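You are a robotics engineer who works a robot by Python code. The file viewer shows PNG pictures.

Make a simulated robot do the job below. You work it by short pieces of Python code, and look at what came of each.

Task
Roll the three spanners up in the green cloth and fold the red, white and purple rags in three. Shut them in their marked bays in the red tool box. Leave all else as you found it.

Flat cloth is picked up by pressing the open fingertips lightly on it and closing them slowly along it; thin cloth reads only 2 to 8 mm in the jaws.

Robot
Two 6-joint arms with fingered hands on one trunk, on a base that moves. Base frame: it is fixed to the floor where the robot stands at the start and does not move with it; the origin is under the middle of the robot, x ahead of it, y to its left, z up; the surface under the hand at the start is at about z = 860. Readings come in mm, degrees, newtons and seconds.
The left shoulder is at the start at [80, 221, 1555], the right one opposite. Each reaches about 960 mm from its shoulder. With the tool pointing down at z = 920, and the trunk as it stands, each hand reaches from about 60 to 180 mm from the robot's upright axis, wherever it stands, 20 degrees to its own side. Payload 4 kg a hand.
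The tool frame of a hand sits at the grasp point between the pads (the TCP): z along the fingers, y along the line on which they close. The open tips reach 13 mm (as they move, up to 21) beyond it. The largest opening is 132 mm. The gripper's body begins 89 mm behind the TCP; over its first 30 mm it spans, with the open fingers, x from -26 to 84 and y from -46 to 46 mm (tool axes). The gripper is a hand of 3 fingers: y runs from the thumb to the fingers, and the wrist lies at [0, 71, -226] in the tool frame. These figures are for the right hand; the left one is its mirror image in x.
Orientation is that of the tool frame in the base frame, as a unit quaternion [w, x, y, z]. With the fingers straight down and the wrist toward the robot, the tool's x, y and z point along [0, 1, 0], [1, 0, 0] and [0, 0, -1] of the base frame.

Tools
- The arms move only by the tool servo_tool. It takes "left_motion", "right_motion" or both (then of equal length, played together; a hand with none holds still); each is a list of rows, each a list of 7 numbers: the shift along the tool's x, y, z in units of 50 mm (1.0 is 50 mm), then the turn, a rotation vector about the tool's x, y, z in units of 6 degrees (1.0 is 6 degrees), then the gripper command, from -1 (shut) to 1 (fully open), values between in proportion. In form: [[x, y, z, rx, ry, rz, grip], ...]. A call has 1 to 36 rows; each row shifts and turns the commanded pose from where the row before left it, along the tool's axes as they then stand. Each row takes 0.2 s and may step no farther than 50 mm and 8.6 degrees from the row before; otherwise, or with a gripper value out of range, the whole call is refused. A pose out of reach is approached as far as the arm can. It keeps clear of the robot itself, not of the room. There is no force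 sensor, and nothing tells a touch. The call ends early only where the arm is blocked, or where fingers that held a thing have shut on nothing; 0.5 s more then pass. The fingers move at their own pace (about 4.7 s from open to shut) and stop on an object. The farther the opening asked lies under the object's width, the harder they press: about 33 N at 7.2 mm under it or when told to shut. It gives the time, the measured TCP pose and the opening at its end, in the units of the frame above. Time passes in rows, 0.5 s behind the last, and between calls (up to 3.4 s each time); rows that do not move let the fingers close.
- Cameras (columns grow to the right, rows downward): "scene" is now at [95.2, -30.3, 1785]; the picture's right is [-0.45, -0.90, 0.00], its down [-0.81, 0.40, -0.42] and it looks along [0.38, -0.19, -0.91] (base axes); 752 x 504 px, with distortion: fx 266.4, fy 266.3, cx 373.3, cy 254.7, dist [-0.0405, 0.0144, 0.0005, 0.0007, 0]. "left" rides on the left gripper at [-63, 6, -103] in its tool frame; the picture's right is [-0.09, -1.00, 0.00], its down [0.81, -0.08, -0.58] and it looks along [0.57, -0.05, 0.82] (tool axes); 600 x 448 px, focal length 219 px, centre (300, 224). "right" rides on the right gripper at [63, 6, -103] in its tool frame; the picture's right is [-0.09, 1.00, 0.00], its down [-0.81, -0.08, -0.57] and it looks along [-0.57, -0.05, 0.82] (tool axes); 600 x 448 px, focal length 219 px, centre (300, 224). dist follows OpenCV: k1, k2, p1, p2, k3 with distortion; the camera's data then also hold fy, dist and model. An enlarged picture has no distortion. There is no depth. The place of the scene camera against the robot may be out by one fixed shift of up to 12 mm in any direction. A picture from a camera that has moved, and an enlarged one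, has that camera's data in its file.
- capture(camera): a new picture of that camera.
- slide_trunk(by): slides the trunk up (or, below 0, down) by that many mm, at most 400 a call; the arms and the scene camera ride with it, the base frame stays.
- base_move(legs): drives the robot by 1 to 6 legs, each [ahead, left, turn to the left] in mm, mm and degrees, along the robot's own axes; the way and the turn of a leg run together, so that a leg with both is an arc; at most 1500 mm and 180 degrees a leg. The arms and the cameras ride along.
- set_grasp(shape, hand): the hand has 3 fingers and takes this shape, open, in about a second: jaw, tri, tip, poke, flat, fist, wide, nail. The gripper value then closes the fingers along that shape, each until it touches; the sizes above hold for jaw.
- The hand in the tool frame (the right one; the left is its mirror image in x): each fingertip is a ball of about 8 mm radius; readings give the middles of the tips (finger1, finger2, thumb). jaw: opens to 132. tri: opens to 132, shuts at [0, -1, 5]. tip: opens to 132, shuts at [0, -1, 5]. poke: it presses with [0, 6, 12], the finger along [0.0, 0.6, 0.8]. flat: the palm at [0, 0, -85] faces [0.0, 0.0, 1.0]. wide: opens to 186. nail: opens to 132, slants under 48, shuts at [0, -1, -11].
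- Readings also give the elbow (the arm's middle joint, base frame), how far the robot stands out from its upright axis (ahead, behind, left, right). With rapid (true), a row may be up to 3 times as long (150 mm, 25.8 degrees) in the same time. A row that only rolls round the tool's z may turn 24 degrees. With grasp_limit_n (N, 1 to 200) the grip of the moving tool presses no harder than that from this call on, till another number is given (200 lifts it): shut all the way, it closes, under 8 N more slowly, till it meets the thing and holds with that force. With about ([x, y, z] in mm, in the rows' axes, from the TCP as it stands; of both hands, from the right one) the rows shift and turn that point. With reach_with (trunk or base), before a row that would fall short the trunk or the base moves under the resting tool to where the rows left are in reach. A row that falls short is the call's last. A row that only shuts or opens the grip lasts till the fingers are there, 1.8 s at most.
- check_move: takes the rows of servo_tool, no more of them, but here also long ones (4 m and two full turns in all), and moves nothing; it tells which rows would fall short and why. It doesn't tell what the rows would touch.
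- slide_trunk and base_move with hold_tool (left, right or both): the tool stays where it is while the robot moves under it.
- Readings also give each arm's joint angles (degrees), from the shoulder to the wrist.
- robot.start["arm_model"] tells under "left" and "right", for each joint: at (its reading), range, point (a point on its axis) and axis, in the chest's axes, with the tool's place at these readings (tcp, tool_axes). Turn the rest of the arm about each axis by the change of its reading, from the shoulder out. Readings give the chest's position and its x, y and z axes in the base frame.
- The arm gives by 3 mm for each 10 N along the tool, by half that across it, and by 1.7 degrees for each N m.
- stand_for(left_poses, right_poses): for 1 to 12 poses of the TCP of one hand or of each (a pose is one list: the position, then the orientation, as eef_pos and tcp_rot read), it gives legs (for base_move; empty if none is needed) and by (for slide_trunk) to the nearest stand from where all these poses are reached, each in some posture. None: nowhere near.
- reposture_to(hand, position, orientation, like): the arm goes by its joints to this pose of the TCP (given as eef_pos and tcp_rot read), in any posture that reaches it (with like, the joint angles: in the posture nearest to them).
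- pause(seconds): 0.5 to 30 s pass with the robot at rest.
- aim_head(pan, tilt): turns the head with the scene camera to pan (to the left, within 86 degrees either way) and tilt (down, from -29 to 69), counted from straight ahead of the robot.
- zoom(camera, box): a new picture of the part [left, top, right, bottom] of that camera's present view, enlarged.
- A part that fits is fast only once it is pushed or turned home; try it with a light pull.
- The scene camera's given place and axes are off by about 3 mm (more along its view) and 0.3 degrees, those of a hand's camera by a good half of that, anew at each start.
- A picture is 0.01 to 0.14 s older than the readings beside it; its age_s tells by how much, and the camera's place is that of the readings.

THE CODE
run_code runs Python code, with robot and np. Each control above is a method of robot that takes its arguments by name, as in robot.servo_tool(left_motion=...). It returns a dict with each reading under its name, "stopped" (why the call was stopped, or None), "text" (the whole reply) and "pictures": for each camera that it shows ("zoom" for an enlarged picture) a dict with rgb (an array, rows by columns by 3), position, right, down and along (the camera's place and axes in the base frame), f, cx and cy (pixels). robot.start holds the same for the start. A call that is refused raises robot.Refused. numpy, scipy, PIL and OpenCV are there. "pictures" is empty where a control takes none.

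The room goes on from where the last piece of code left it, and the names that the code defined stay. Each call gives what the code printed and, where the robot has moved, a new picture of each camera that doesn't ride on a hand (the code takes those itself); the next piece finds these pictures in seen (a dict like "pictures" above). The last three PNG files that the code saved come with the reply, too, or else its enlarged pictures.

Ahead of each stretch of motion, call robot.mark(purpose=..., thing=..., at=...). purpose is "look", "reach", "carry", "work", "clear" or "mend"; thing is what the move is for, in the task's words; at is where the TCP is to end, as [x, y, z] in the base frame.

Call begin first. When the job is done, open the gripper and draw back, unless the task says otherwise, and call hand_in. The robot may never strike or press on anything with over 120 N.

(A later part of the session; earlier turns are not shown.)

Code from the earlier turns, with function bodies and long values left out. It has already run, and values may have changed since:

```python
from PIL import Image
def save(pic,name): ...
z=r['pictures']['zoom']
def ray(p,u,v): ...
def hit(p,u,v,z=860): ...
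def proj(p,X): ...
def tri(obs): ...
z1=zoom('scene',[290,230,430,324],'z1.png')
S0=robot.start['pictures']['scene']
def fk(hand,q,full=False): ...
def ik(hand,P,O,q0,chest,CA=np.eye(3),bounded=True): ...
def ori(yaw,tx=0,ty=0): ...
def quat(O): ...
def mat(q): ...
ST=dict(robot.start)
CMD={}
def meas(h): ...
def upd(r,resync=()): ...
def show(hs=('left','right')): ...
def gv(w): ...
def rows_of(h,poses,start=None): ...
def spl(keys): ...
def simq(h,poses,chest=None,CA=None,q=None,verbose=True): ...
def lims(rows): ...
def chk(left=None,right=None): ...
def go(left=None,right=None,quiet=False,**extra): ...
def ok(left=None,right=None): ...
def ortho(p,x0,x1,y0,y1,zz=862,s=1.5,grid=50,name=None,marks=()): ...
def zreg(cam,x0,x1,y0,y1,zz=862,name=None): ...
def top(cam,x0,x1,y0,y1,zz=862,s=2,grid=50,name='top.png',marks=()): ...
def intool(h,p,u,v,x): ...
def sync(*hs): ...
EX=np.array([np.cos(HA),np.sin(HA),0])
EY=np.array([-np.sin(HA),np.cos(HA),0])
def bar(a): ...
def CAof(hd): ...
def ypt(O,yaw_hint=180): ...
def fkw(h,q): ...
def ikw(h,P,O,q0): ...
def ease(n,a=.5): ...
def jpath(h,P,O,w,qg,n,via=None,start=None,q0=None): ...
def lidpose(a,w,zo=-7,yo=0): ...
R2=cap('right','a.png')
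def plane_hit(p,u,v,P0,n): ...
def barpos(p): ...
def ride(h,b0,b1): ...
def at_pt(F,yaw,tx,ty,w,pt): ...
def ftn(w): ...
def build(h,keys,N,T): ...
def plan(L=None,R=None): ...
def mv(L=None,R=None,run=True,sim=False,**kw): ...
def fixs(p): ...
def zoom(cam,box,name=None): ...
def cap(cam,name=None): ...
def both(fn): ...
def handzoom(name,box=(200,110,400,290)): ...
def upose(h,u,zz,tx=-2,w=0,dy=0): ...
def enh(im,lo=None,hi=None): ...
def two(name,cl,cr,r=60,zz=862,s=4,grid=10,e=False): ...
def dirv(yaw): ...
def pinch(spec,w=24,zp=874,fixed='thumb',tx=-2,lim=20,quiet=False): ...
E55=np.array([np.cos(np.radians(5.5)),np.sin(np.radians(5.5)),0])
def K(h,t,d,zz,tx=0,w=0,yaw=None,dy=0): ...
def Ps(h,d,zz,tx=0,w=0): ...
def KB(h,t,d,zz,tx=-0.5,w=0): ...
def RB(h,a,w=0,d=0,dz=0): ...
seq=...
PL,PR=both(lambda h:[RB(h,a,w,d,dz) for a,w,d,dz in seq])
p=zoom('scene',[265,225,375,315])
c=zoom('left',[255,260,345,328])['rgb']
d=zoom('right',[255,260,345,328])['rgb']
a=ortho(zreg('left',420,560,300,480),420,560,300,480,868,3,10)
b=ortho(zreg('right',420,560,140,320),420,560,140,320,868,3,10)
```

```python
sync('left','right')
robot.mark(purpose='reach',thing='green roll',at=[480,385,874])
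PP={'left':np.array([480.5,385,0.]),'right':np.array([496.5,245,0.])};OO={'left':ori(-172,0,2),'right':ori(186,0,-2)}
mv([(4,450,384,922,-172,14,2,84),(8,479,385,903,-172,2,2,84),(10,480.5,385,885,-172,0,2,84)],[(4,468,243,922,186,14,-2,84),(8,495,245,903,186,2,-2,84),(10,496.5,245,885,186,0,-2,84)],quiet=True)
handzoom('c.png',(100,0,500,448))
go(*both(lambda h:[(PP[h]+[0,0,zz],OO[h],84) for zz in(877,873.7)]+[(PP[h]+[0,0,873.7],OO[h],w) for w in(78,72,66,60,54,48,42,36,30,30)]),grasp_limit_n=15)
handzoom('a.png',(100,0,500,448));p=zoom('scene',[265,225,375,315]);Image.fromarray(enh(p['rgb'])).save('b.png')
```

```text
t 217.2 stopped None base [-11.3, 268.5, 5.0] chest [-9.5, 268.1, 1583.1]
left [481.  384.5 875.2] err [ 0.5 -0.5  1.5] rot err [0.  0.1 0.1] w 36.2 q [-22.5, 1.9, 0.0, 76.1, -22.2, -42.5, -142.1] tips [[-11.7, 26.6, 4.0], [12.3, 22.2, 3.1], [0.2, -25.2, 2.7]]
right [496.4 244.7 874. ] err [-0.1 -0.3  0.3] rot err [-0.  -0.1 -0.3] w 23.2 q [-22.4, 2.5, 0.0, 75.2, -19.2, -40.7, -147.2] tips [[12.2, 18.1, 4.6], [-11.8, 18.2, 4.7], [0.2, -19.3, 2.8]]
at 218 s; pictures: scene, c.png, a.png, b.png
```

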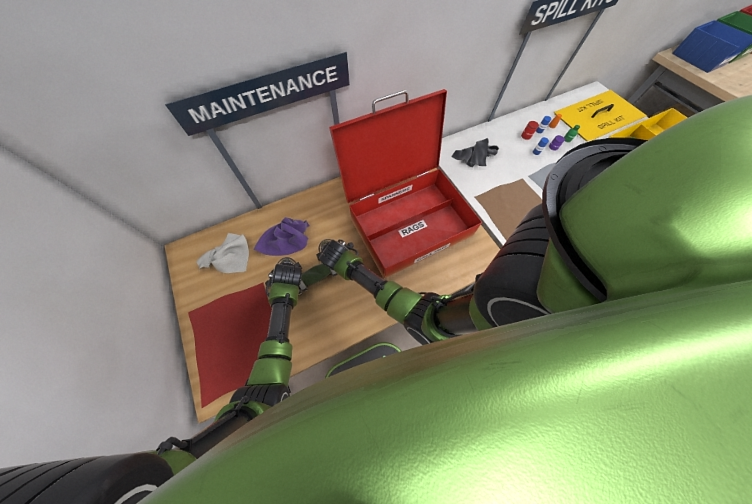

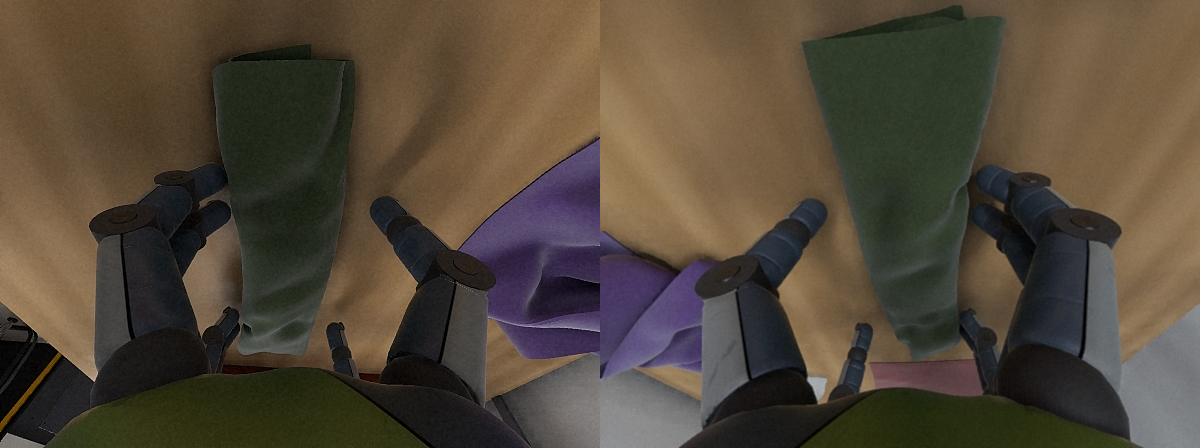

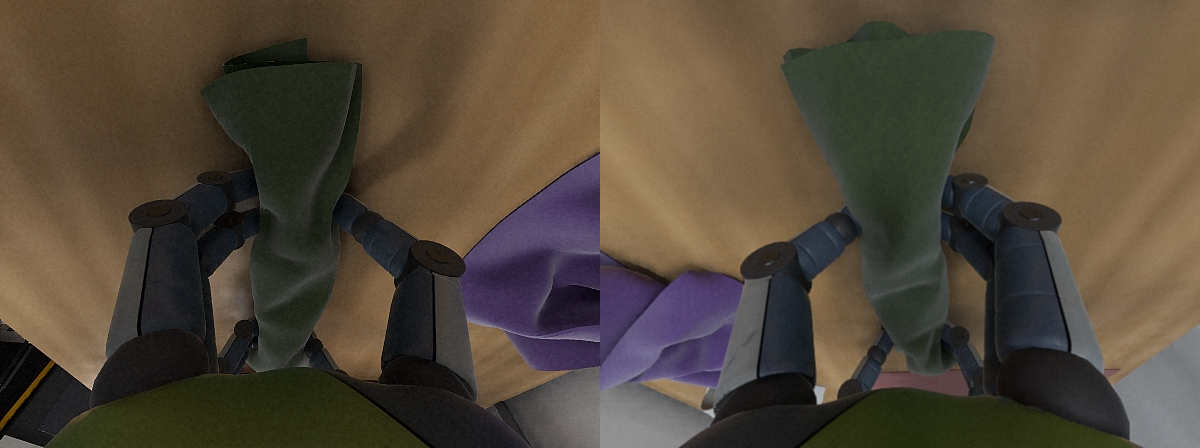

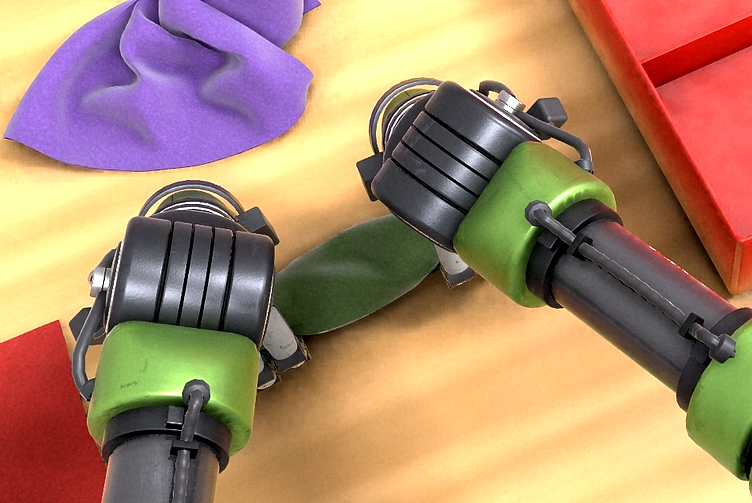

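```python
robot.mark(purpose='carry',thing='green roll',at=[630,10,885])
go(*both(lambda h:[(PP[h]+[0,0,zz],OO[h],0) for zz in(875,878,884,893,905)]))
handzoom('a.png',(100,0,500,448));p=zoom('scene',[265,225,375,315]);Image.fromarray(enh(p['rgb'])).save('b.png')
```

```text
t 219.4 stopped None base [-11.3, 268.5, 5.0] chest [-8.3, 268.3, 1583.0]
left [480.6 385.4 904.3] err [ 0.1  0.4 -0.7] rot err [0.1 0.2 0.1] w 12.3 q [-22.4, 0.5, 0.0, 82.9, -20.1, -47.6, -145.0] tips [[-11.7, 6.6, 2.0], [11.8, 6.7, 2.2], [-0.3, -6.4, -1.0]]
right [496.5 244.6 905. ] err [ 0.  -0.4  0. ] rot err [ 0.  -0.  -0.3] w 11.4 q [-22.4, 1.0, 0.0, 82.3, -17.3, -46.1, -149.8] tips [[11.7, 11.9, 3.9], [-12.7, 10.0, 4.0], [-0.2, -7.8, 0.8]]
at 220 s; pictures: scene, a.png, b.png
```

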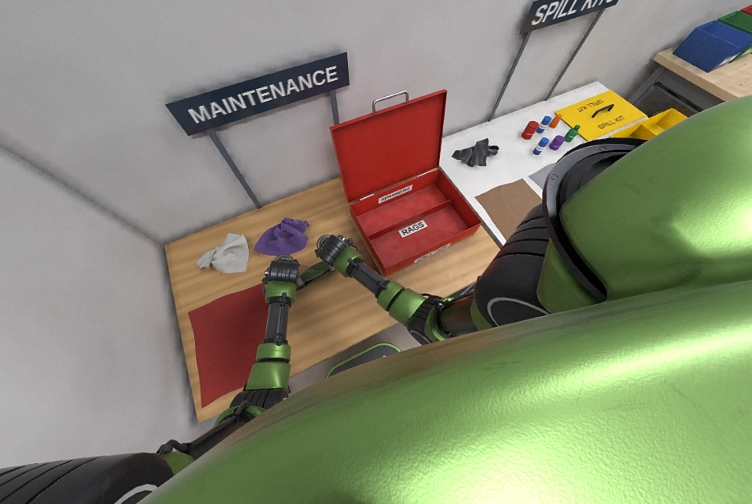

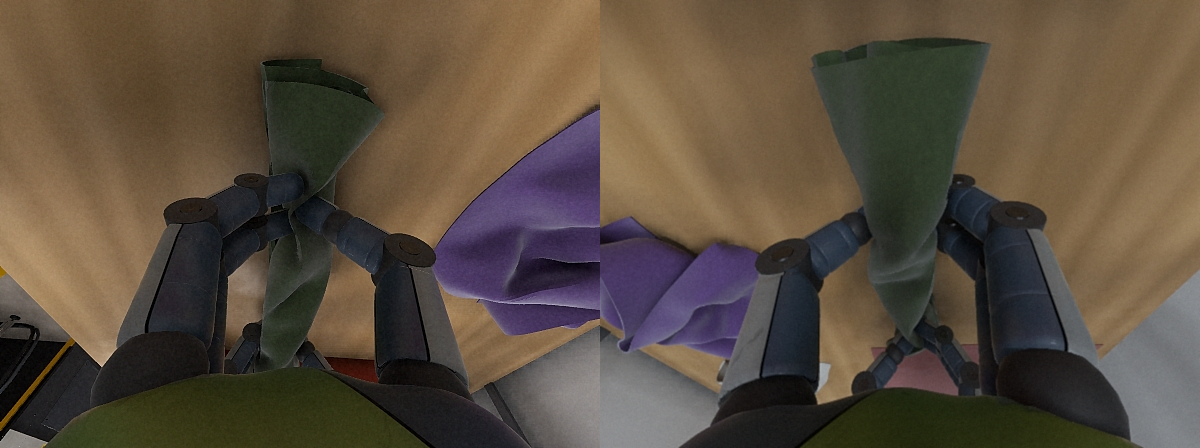

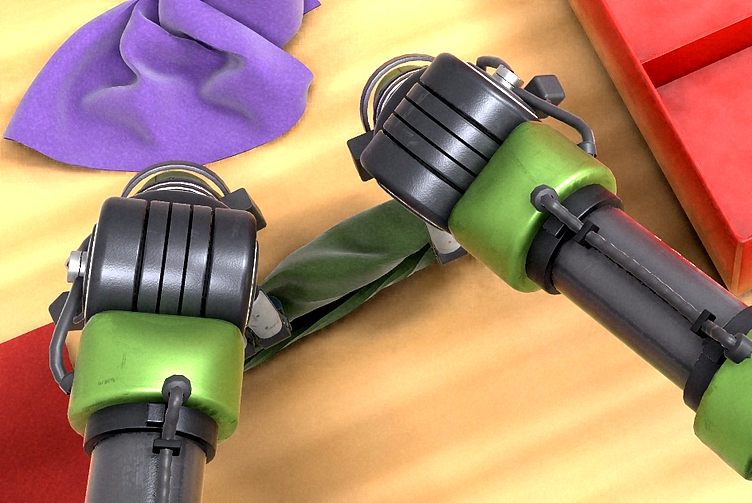

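```python
go(*both(lambda h:[(PP[h]+[0,0,zz],OO[h],0) for zz in(912,922,932,940)]))
handzoom('a.png',(180,20,420,400));p=zoom('scene',[265,225,375,315]);Image.fromarray(enh(p['rgb'])).save('b.png')
```

```text
t 221.3 stopped None base [-11.3, 268.5, 5.0] chest [-8.3, 268.2, 1583.0]
left [480.2 385.4 939.2] err [-0.3  0.4 -0.8] rot err [0.1 0.2 0.1] w 6.6 q [-22.4, -0.6, 0.0, 89.9, -18.5, -53.2, -147.5] tips [[-12.1, 6.3, 2.8], [12.1, 5.6, 2.7], [0.0, -6.4, 0.5]]
right [496.5 244.7 940.1] err [ 0.  -0.3  0.1] rot err [-0.1 -0.  -0.3] w 10.1 q [-22.4, 0.0, 0.0, 89.3, -15.8, -51.9, -152.1] tips [[11.7, 11.1, 5.2], [-11.4, 10.6, 5.8], [-0.2, -7.8, 0.8]]
at 222 s; pictures: scene, a.png, b.png
```

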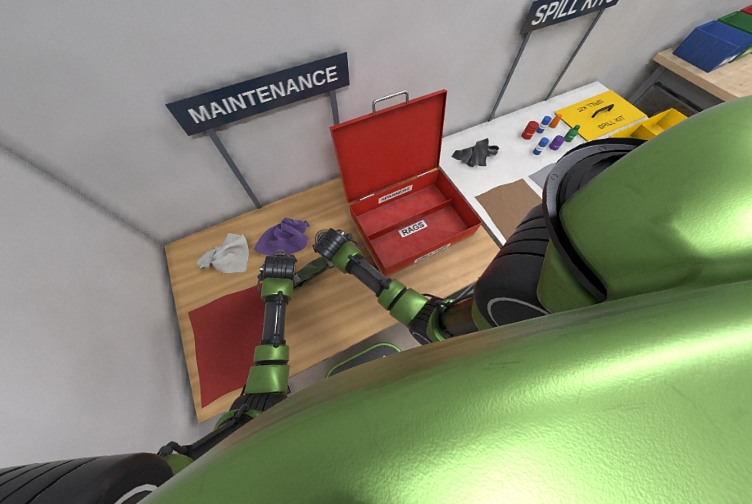

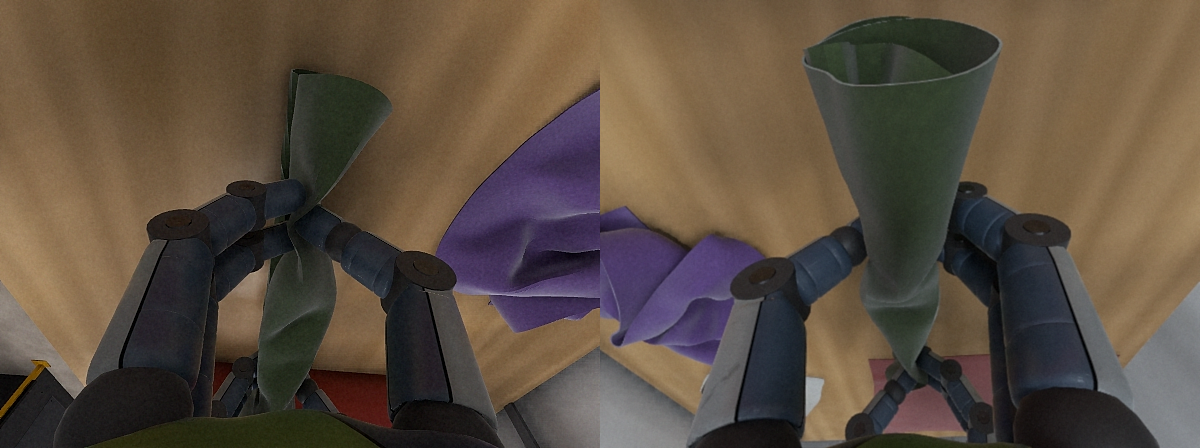

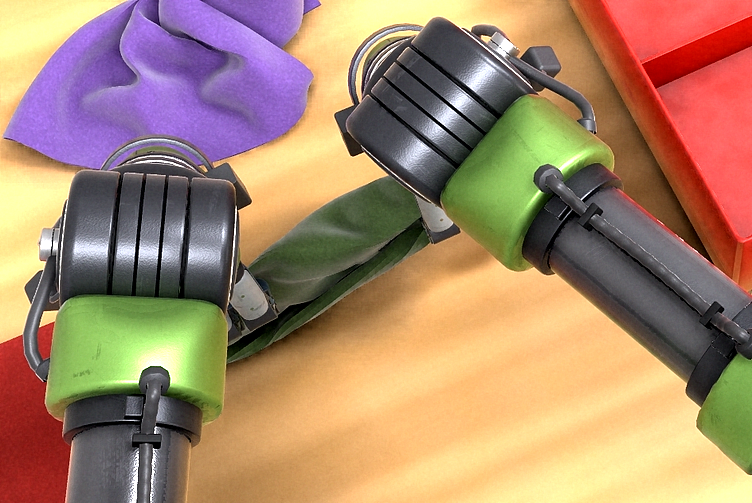

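```python
La_=zoom('left',[255,60,395,200]);Sa_=zoom('scene',[275,255,335,305])
Image.fromarray(enh(La_['rgb'])).save('a.png');Image.fromarray(enh(Sa_['rgb'])).save('b.png')
Ra_=zoom('right',[200,20,400,170]);Image.fromarray(enh(Ra_['rgb'])).save('c.png')
```

```text
at 226 s; pictures: a.png, b.png, c.png
```

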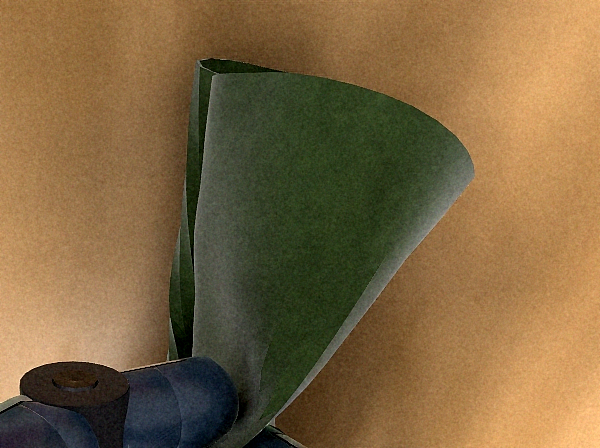

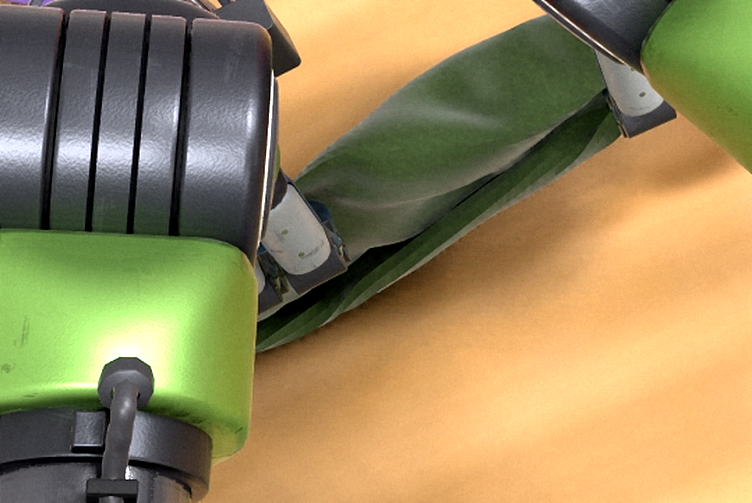

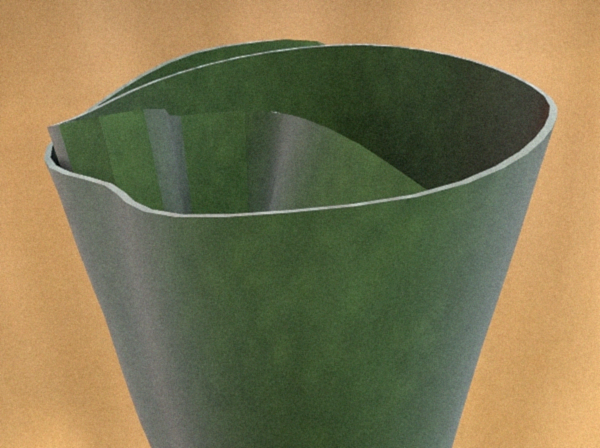

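```python
robot.mark(purpose='mend',thing='green roll',at=[482,358,876])
go([(PP['left']+[0,0,zz],OO['left'],w) for zz,w in((930,0),(916,0),(904,0),(898,12),(898,30),(900,45),(902,60),(904,72),(904,80))],grasp_limit_n=15)
handzoom('a.png',(150,20,450,400));p=zoom('scene',[265,225,375,315]);Image.fromarray(enh(p['rgb'])).save('b.png')
La_=zoom('left',[220,20,400,155]);Image.fromarray(enh(La_['rgb'])).save('c.png')
```

```text
t 228.2 stopped None base [-11.3, 268.5, 5.0] chest [-8.4, 268.2, 1583.0]
left [480.1 385.1 903.2] err [-0.4  0.1 -0.8] rot err [0.1 0.2 0.1] w 80.0 q [-22.4, 0.5, 0.0, 82.7, -20.3, -47.4, -144.8] tips [[-12.3, 46.3, 4.6], [12.2, 46.4, 6.1], [-0.1, -48.5, 4.5]]
at 228 s; pictures: scene, a.png, b.png, c.png
```

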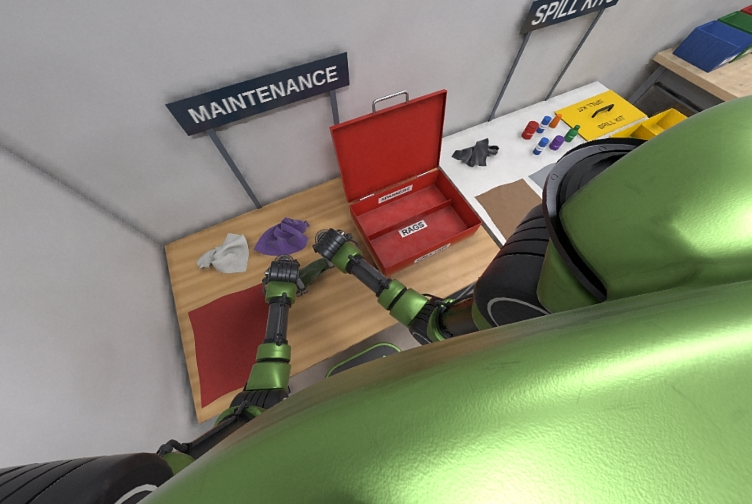

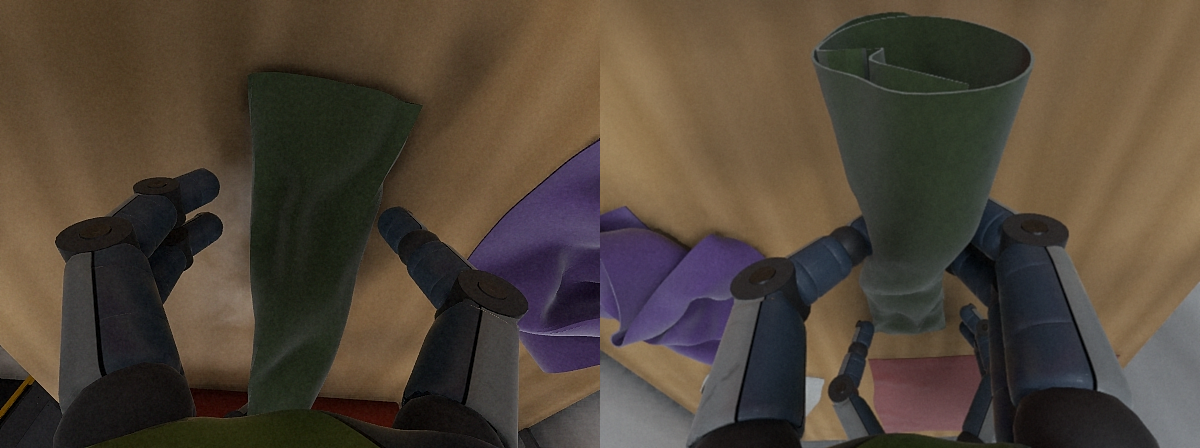

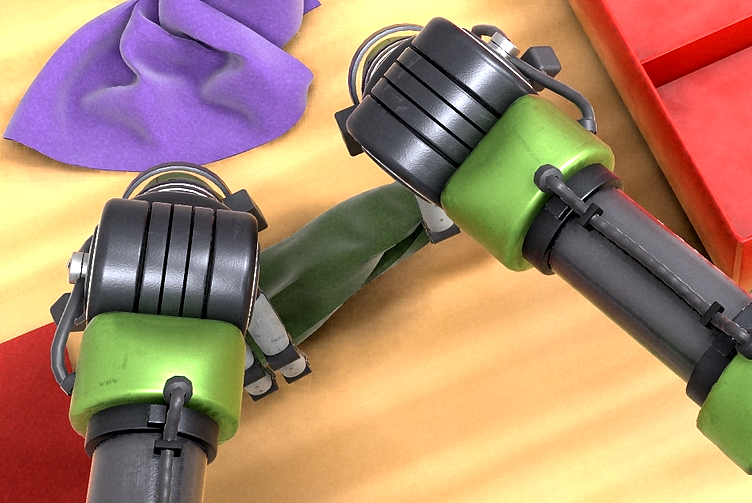

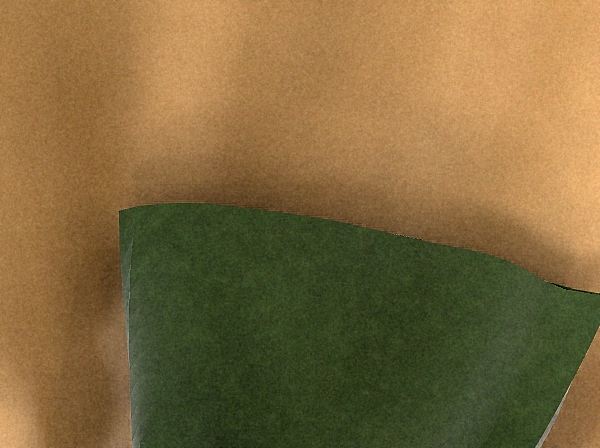

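```python
robot.mark(purpose='mend',thing='green roll',at=[505,245,890])
PRr=[(PP['right']+EX*d+[0,0,zz],ori(186,tx,-2),w) for d,zz,tx,w in((0,930,0,0),(0,916,0,0),(0,902,0,0),(1,893,-2,0),(5,888,-7,0),(10,885,-12,0),(13,885,-14,14),(16,886,-14,26),(19,888,-12,38),(21,893,-9,50),(20,905,-5,60),(16,925,0,64))]
PLl=[(PP['left']+EX*d+EY*dy+[0,0,zz],OO['left'],w) for d,dy,zz,w in[(i*1.5,i*1.6,904+i*2,80) for i in range(1,13)]]
if ok(PLl,PRr): go(PLl,PRr)
handzoom('a.png',(100,0,500,400))
a=ortho(zreg('left',420,580,300,480),420,580,300,480,866,3,10);b=ortho(zreg('right',420,580,140,320),420,580,140,320,866,3,10)
Image.fromarray(enh(np.hstack([a,b]))).save('b.png')
```

```text
t 231.2 stopped None base [-11.3, 268.5, 5.0] chest [-9.0, 268.1, 1583.0]
left [497.1 406.9 927.8] err [ 0.4  1.1 -0.2] rot err [0.1 0.2 0.1] w 80.3 q [-18.6, 1.4, 0.0, 85.8, -16.3, -50.0, -151.4] tips [[-12.3, 46.3, 4.6], [12.6, 47.3, 5.3], [-0.1, -48.5, 4.5]]
right [512.7 245.7 924.6] err [ 0.3 -0.8 -0.4] rot err [ 0.  -0.   0.2] w 62.8 q [-21.4, 2.8, 0.0, 83.6, -15.3, -48.7, -152.8] tips [[11.9, 37.9, 5.9], [-12.4, 38.9, 5.8], [0.8, -40.6, 5.1]]
at 231 s; pictures: scene, a.png, b.png
```

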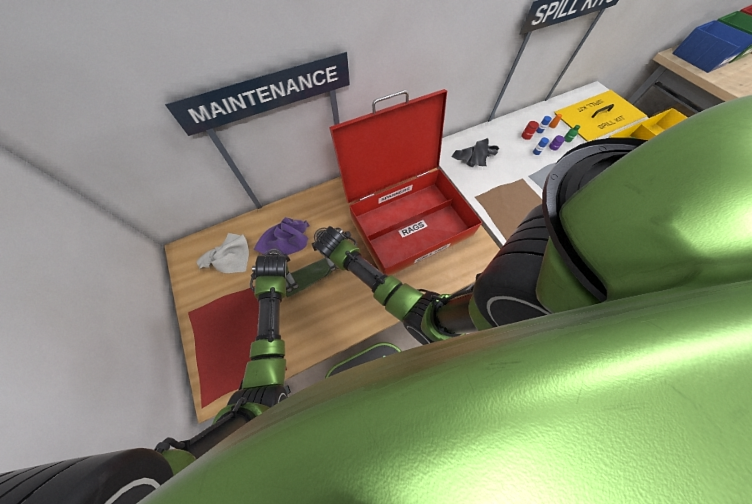

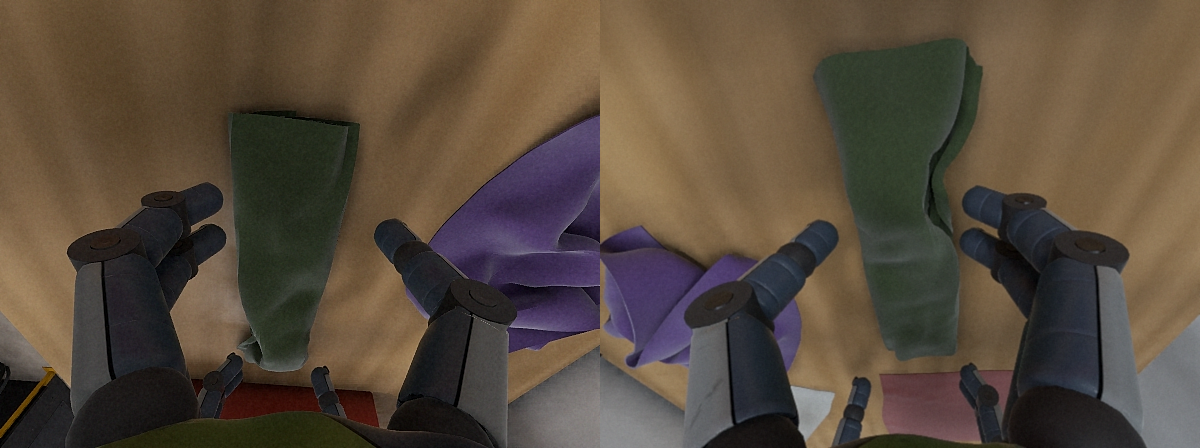

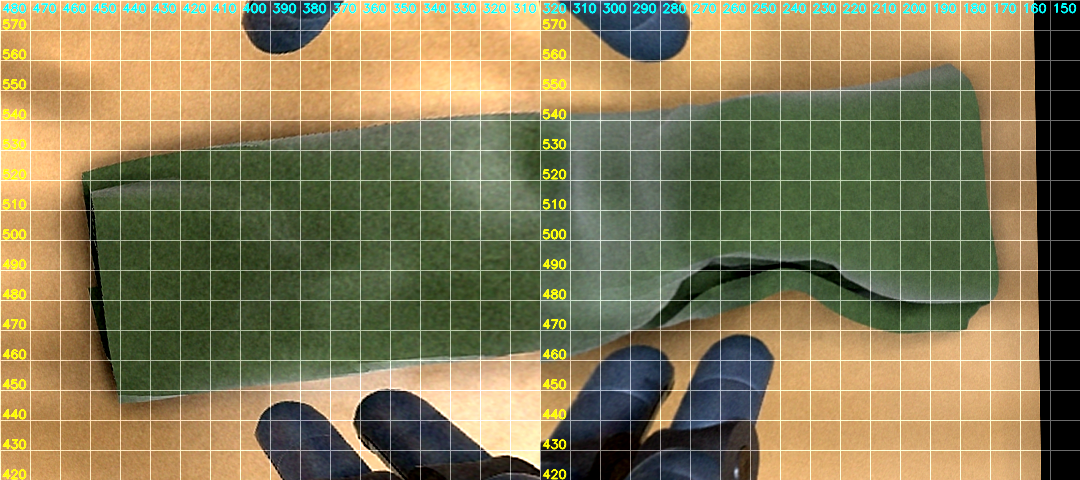

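```python
show()
a=zoom('left',[240,75,360,165])['rgb'];b=zoom('right',[225,15,385,135])['rgb']
c=zoom('left',[245,280,335,348])['rgb'];d=zoom('right',[270,270,360,338])['rgb']
Image.fromarray(enh(np.vstack([np.hstack([a,b]),np.hstack([c,d])]))).save('a.png')
p=zoom('scene',[280,245,350,300]);Image.fromarray(enh(p['rgb'])).save('b.png')
```

```text
t 231.2 stopped None base [-11.3, 268.5, 5.0] chest [-9.0, 268.1, 1583.0]
left [497.1 406.9 927.8] err [ 0.4  1.1 -0.2] rot err [0.1 0.2 0.1] w 80.3 q [-18.6, 1.4, 0.0, 85.8, -16.3, -50.0, -151.4] tips [[-12.3, 46.3, 4.6], [12.6, 47.3, 5.3], [-0.1, -48.5, 4.5]]
right [512.7 245.7 924.6] err [ 0.3 -0.8 -0.4] rot err [ 0.  -0.   0.2] w 62.8 q [-21.4, 2.8, 0.0, 83.6, -15.3, -48.7, -152.8] tips [[11.9, 37.9, 5.9], [-12.4, 38.9, 5.8], [0.8, -40.6, 5.1]]
at 231 s; pictures: a.png, b.png
```

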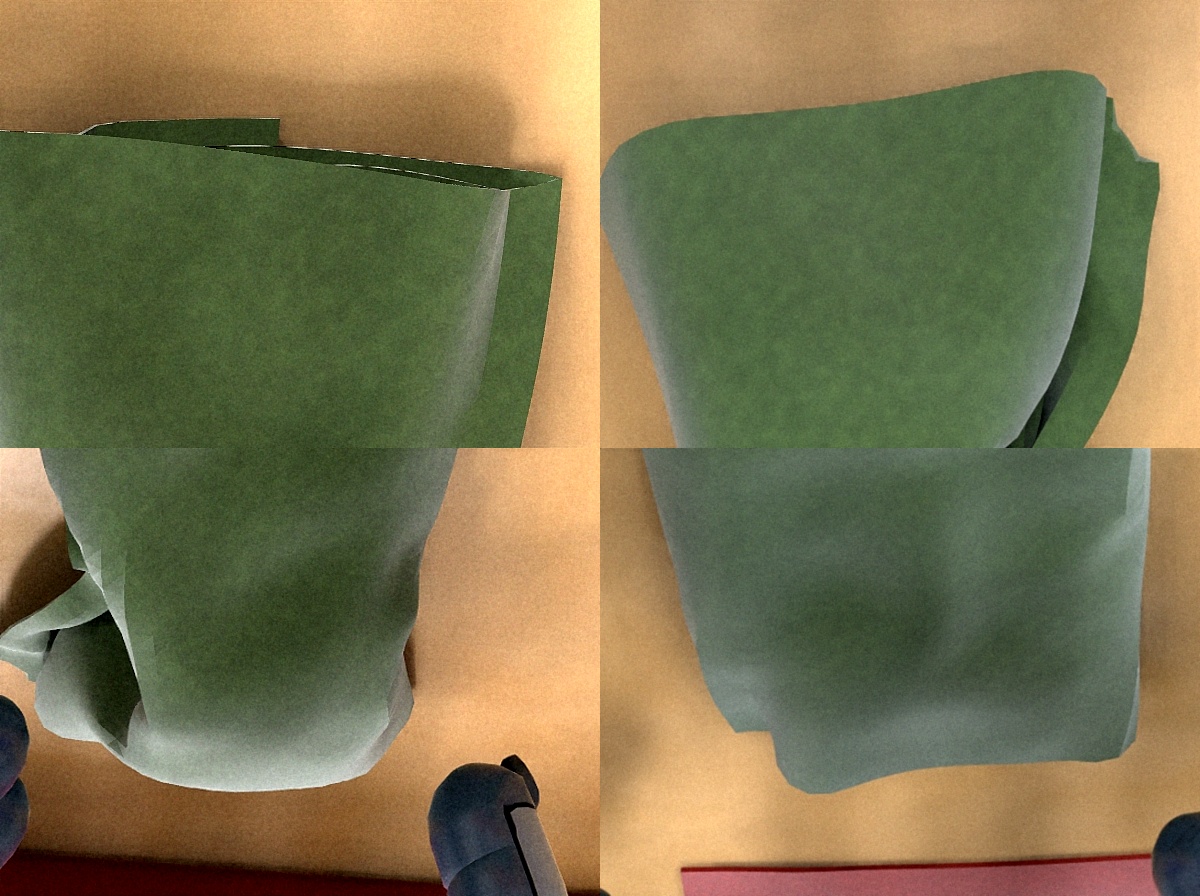

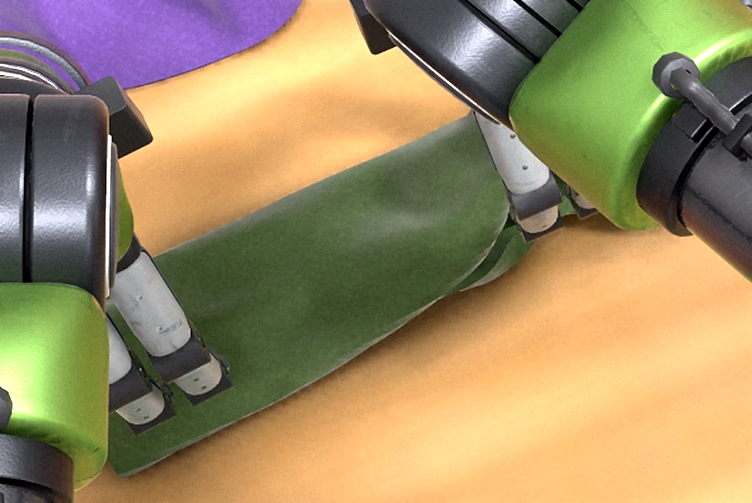

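```python
sync('left','right')
robot.mark(purpose='mend',thing='outer turn of the green roll',at=[505,434,878])
PP={'left':np.array([505,434,0.]),'right':np.array([533,190,0.])};OO={'left':ori(-173,-0.5),'right':ori(185,-0.5)}
mv([(7,503,428,922,-173,-.5,0,22),(12,505,434,892,-173,-.5,0,22)],[(7,528,200,935,185,-.5,0,22),(12,533,190,915,185,-.5,0,22)],quiet=True,grasp_limit_n=200)
handzoom('c.png',(180,60,420,300))
ZZ={'left':882,'right':882}
go(*both(lambda h:[(PP[h]+[0,0,z_],OO[h],22) for z_ in np.linspace(CMD[h][0][2],880,5)[1:]]))
handzoom('a.png',(180,60,420,300))
```

```text
t 235.6 stopped None base [-11.3, 268.5, 5.0] chest [-8.3, 268.2, 1583.1]
left [504.8 433.8 880.3] err [-0.2 -0.2  0.3] rot err [ 0. -0. -0.] w 22.1 q [-15.2, 3.9, 0.0, 74.8, -16.5, -41.6, -154.1] tips [[-11.7, 19.5, 4.8], [11.6, 19.2, 4.3], [0.1, -18.7, 4.7]]
right [533.3 190.2 881.1] err [0.3 0.2 1.1] rot err [ 0.  -0.2 -0.2] w 23.4 q [-14.1, 4.6, 0.0, 74.1, -14.1, -40.6, -158.2] tips [[12.0, 18.4, 4.4], [-12.1, 18.1, 4.8], [0.2, -19.9, 3.8]]
at 236 s; pictures: scene, c.png, a.png
```

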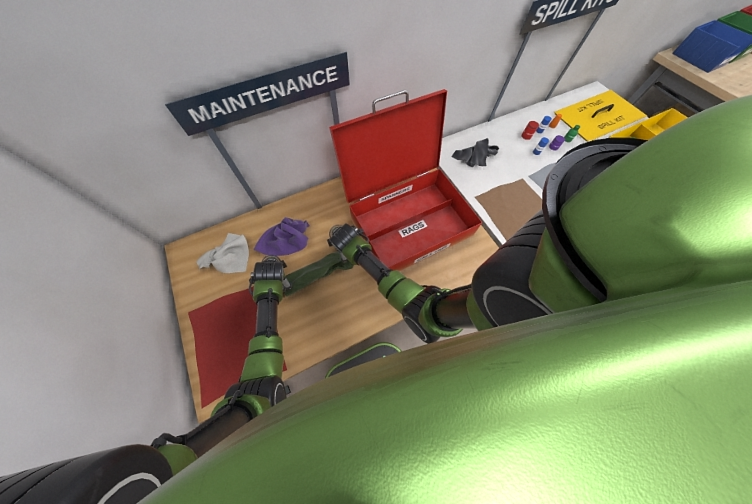

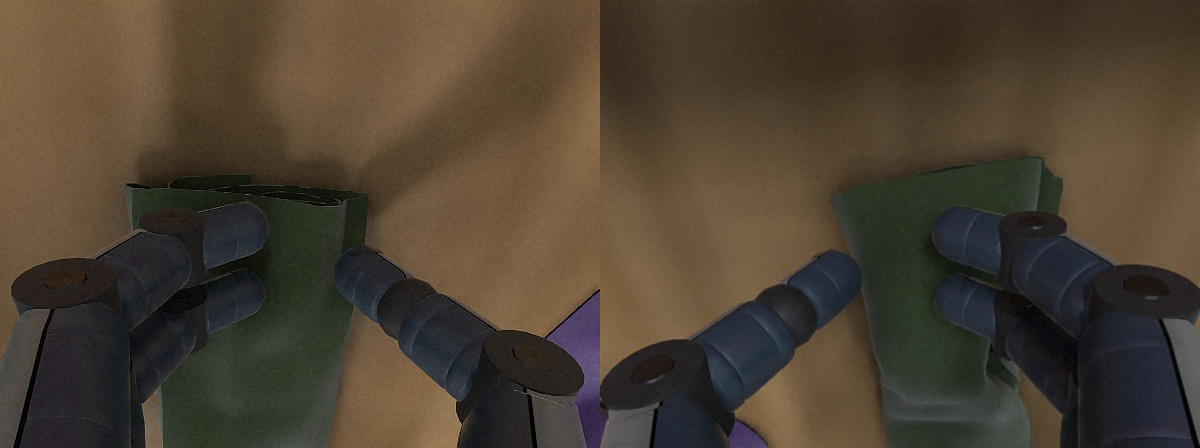

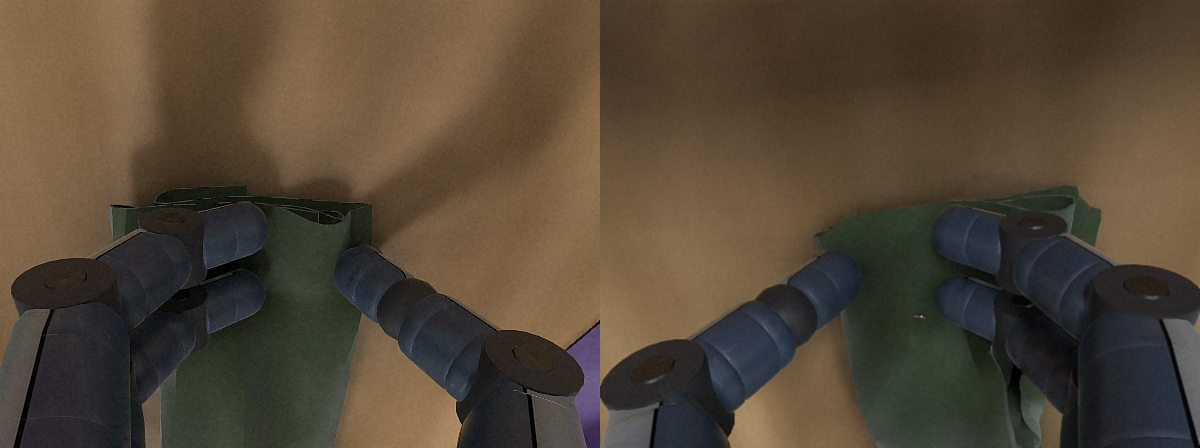

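```python
a=zoom('left',[190,140,370,230])['rgb'];b=zoom('right',[220,140,450,260])['rgb']
Image.fromarray(enh(np.vstack([a,b]))).save('a.png')
a=zoom('left',[270,150,360,210])['rgb'];Image.fromarray(enh(a)).save('b.png')
```

```text
at 236 s; pictures: a.png, b.png
```

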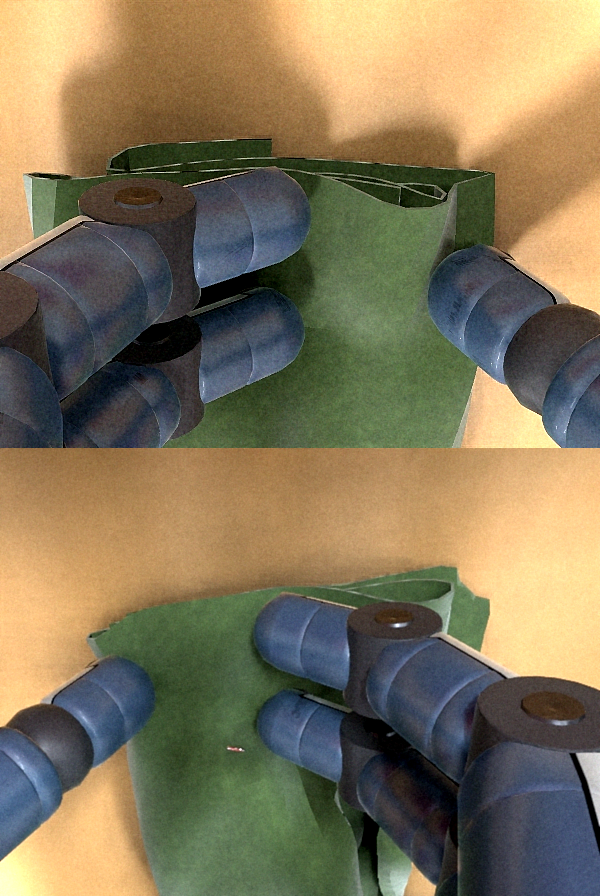

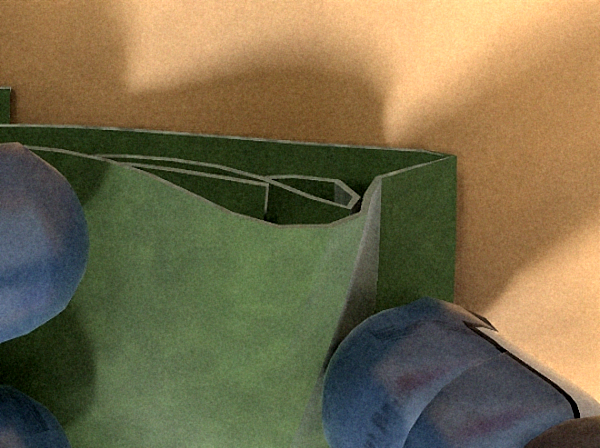

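```python
def cl(h,shift,dy,zz):
    rows=[];n=6
    for i in range(1,n+1):
        s=i/n;rows.append((PP[h]+EX*shift*s+EY*dy*min(1,2*s)+[0,0,zz],ori(-173 if h=='left' else 185,1.5),max(0,22*(1-s*1.15))))
    return rows+[rows[-1]]*2
go(cl('left',11,0,879),cl('right',22,-3,879),grasp_limit_n=10)
handzoom('a.png',(200,120,420,260))
go(*both(lambda h:[(CMD[h][0]+[0,0,d]-EX*d*.15,CMD[h][1],0) for d in(5,13,24)]))
a=zoom('left',[190,100,400,260])['rgb'];b=zoom('right',[210,100,420,260])['rgb']
Image.fromarray(enh(np.hstack([a,b]))).save('b.png')
```

```text
t 237.8 stopped None base [-11.3, 268.5, 5.0] chest [-8.3, 268.2, 1583.0]
left [514.9 434.1 879.7] err [-1.1 -0.9  0.7] rot err [-0.1  0.  -0.1] w 3.6 q [-15.2, 4.5, 0.0, 73.6, -17.9, -39.1, -152.8] tips [[-12.5, 6.2, 4.9], [11.8, 5.7, 2.9], [-0.2, -6.2, 2.2]]
right [555.3 189.1 879.6] err [0.1 0.1 0.6] rot err [-0.3 -0.1 -0.2] w 5.3 q [-13.3, 7.2, 0.0, 70.2, -15.1, -37.7, -157.9] tips [[12.0, 6.8, 3.0], [-12.4, 7.0, 4.3], [-0.6, -7.2, 1.4]]
t 239.8 stopped None base [-11.3, 268.5, 5.0] chest [-8.3, 268.2, 1583.0]
left [511.2 434.  903.4] err [-1.2 -0.7  0.4] rot err [-0.1  0.  -0.1] w 1.6 q [-15.3, 2.8, 0.0, 79.7, -16.5, -43.4, -154.7] tips [[-12.5, 6.2, 4.9], [11.9, 5.7, 4.1], [-0.2, -6.2, 2.2]]
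right [551.6 188.4 903.6] err [ 0.  -0.3  0.6] rot err [-0.3 -0.1 -0.2] w 4.7 q [-13.4, 5.4, 0.0, 76.7, -13.8, -42.2, -159.6] tips [[12.0, 7.0, 2.8], [-12.4, 5.8, 4.8], [-0.4, -6.0, 1.9]]
at 240 s; pictures: scene, a.png, b.png
```

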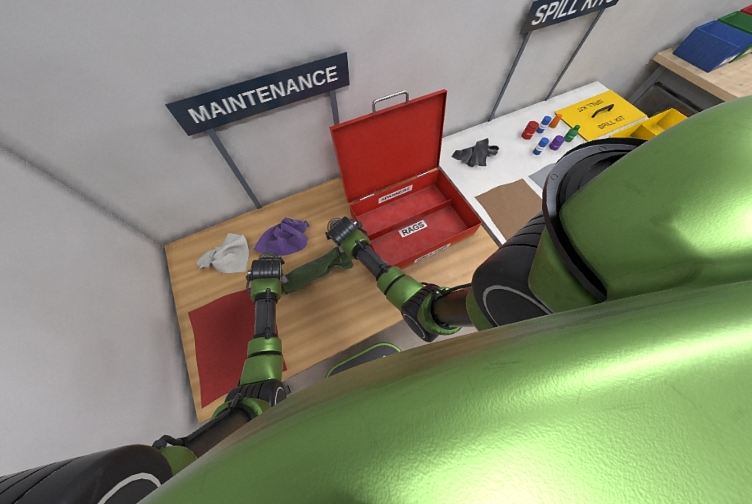

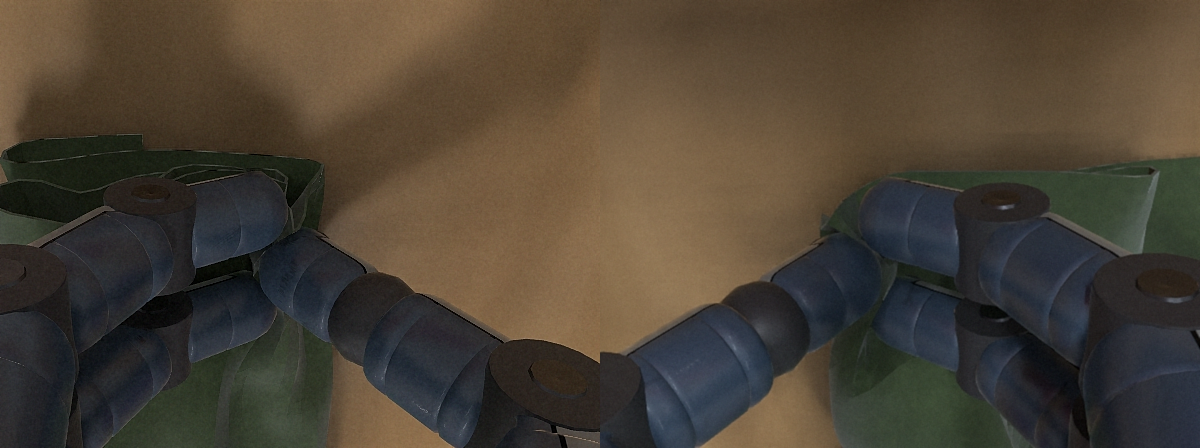

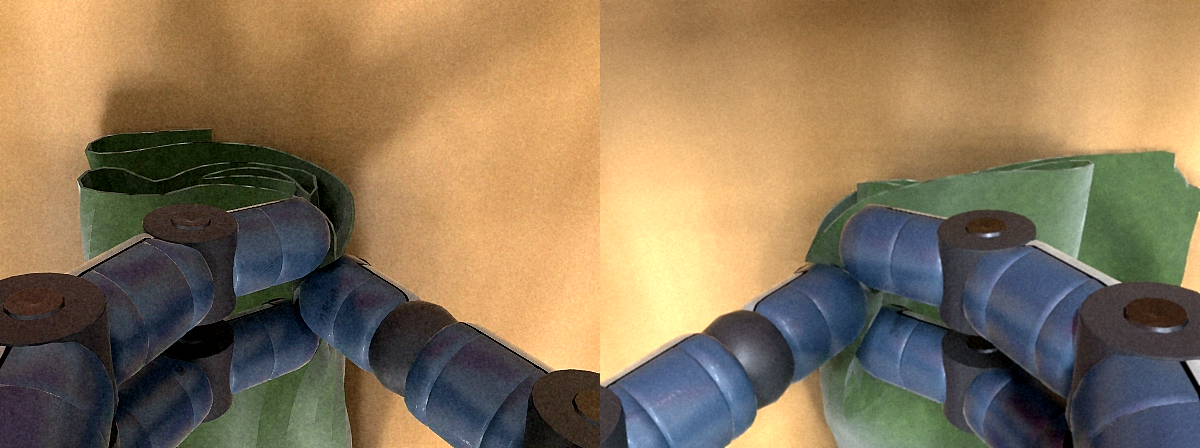

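```python
S0p={h:CMD[h][0].copy() for h in CMD}
def Ps(h,d,zz,tx=1.5,w=0,dy=0):
    p=S0p[h]+E55*d+EY*dy;return (np.array([p[0],p[1],zz]),ori(-173 if h=='left' else 185,tx),w)
go(*both(lambda h:[Ps(h,d,zz) for d,zz in((-5,912),(-14,923),(-26,932),(-40,938),(-54,940))]))
a=zoom('left',[150,40,450,300])['rgb'];b=zoom('right',[150,40,450,300])['rgb']
Image.fromarray(enh(np.hstack([a,b]))).save('a.png')
p=zoom('scene',[270,235,370,310]);Image.fromarray(enh(p['rgb'])).save('b.png')
```

```text
t 241.4 stopped None base [-11.3, 268.5, 5.0] chest [-9.9, 268.0, 1583.0]
left [458.2 428.8 940.9] err [-0.4 -0.7  0.9] rot err [-0.1 -0.1 -0. ] w 1.6 q [-17.7, -6.0, 0.0, 95.5, -16.7, -50.7, -154.2] tips [[-12.5, 6.2, 4.9], [11.9, 5.7, 4.1], [-0.2, -6.2, 2.2]]
right [497.8 184.1 940.4] err [-0.   0.6  0.4] rot err [-0.4 -0.1 -0.2] w 4.6 q [-15.5, -3.7, 0.0, 93.1, -14.0, -49.7, -159.2] tips [[12.0, 7.0, 2.8], [-12.3, 6.9, 3.7], [-0.4, -6.0, 1.9]]
at 242 s; pictures: scene, a.png, b.png
```

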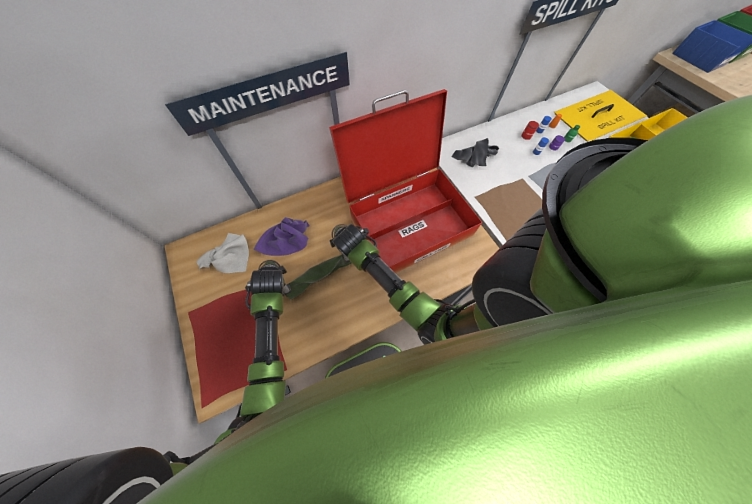

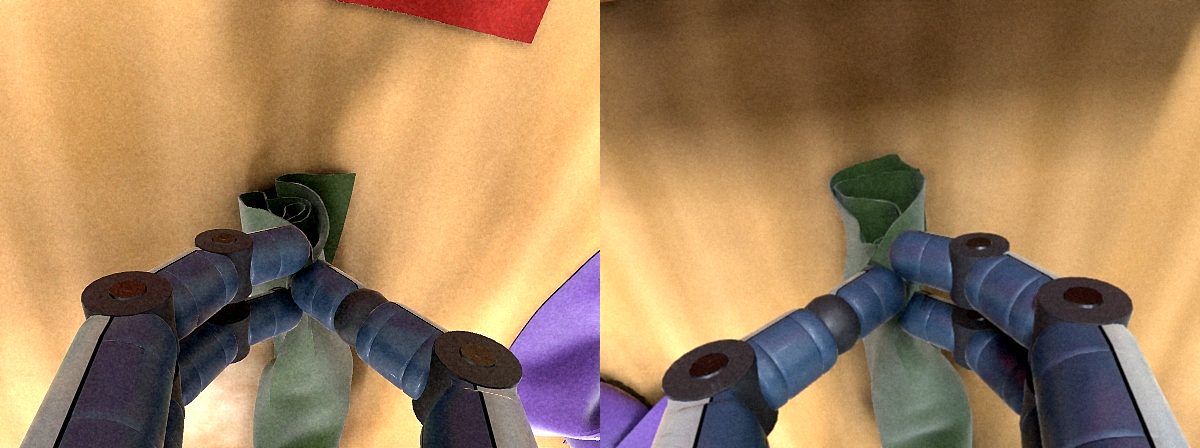

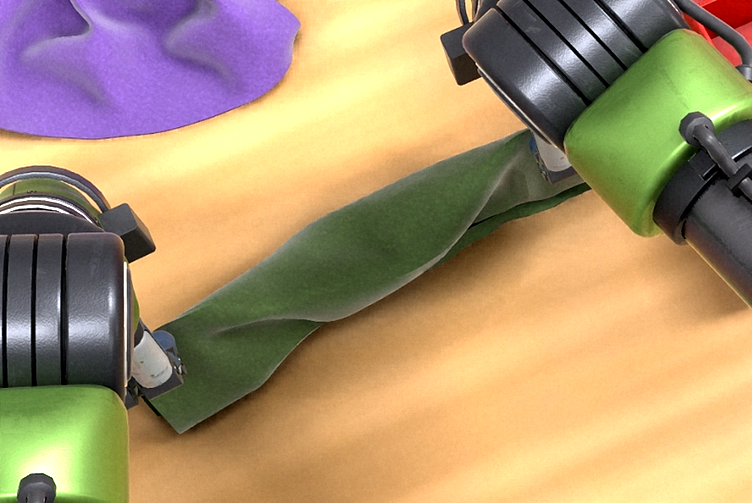

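```python
a=zoom('left',[250,120,350,200])['rgb'];b=zoom('right',[250,115,350,195])['rgb']
c=zoom('left',[210,210,400,400])['rgb'];d=zoom('right',[210,210,400,400])['rgb']
Image.fromarray(enh(np.vstack([np.hstack([a,b]),np.hstack([c,d])]))).save('a.png')
```

```text
at 242 s; pictures: a.png
```

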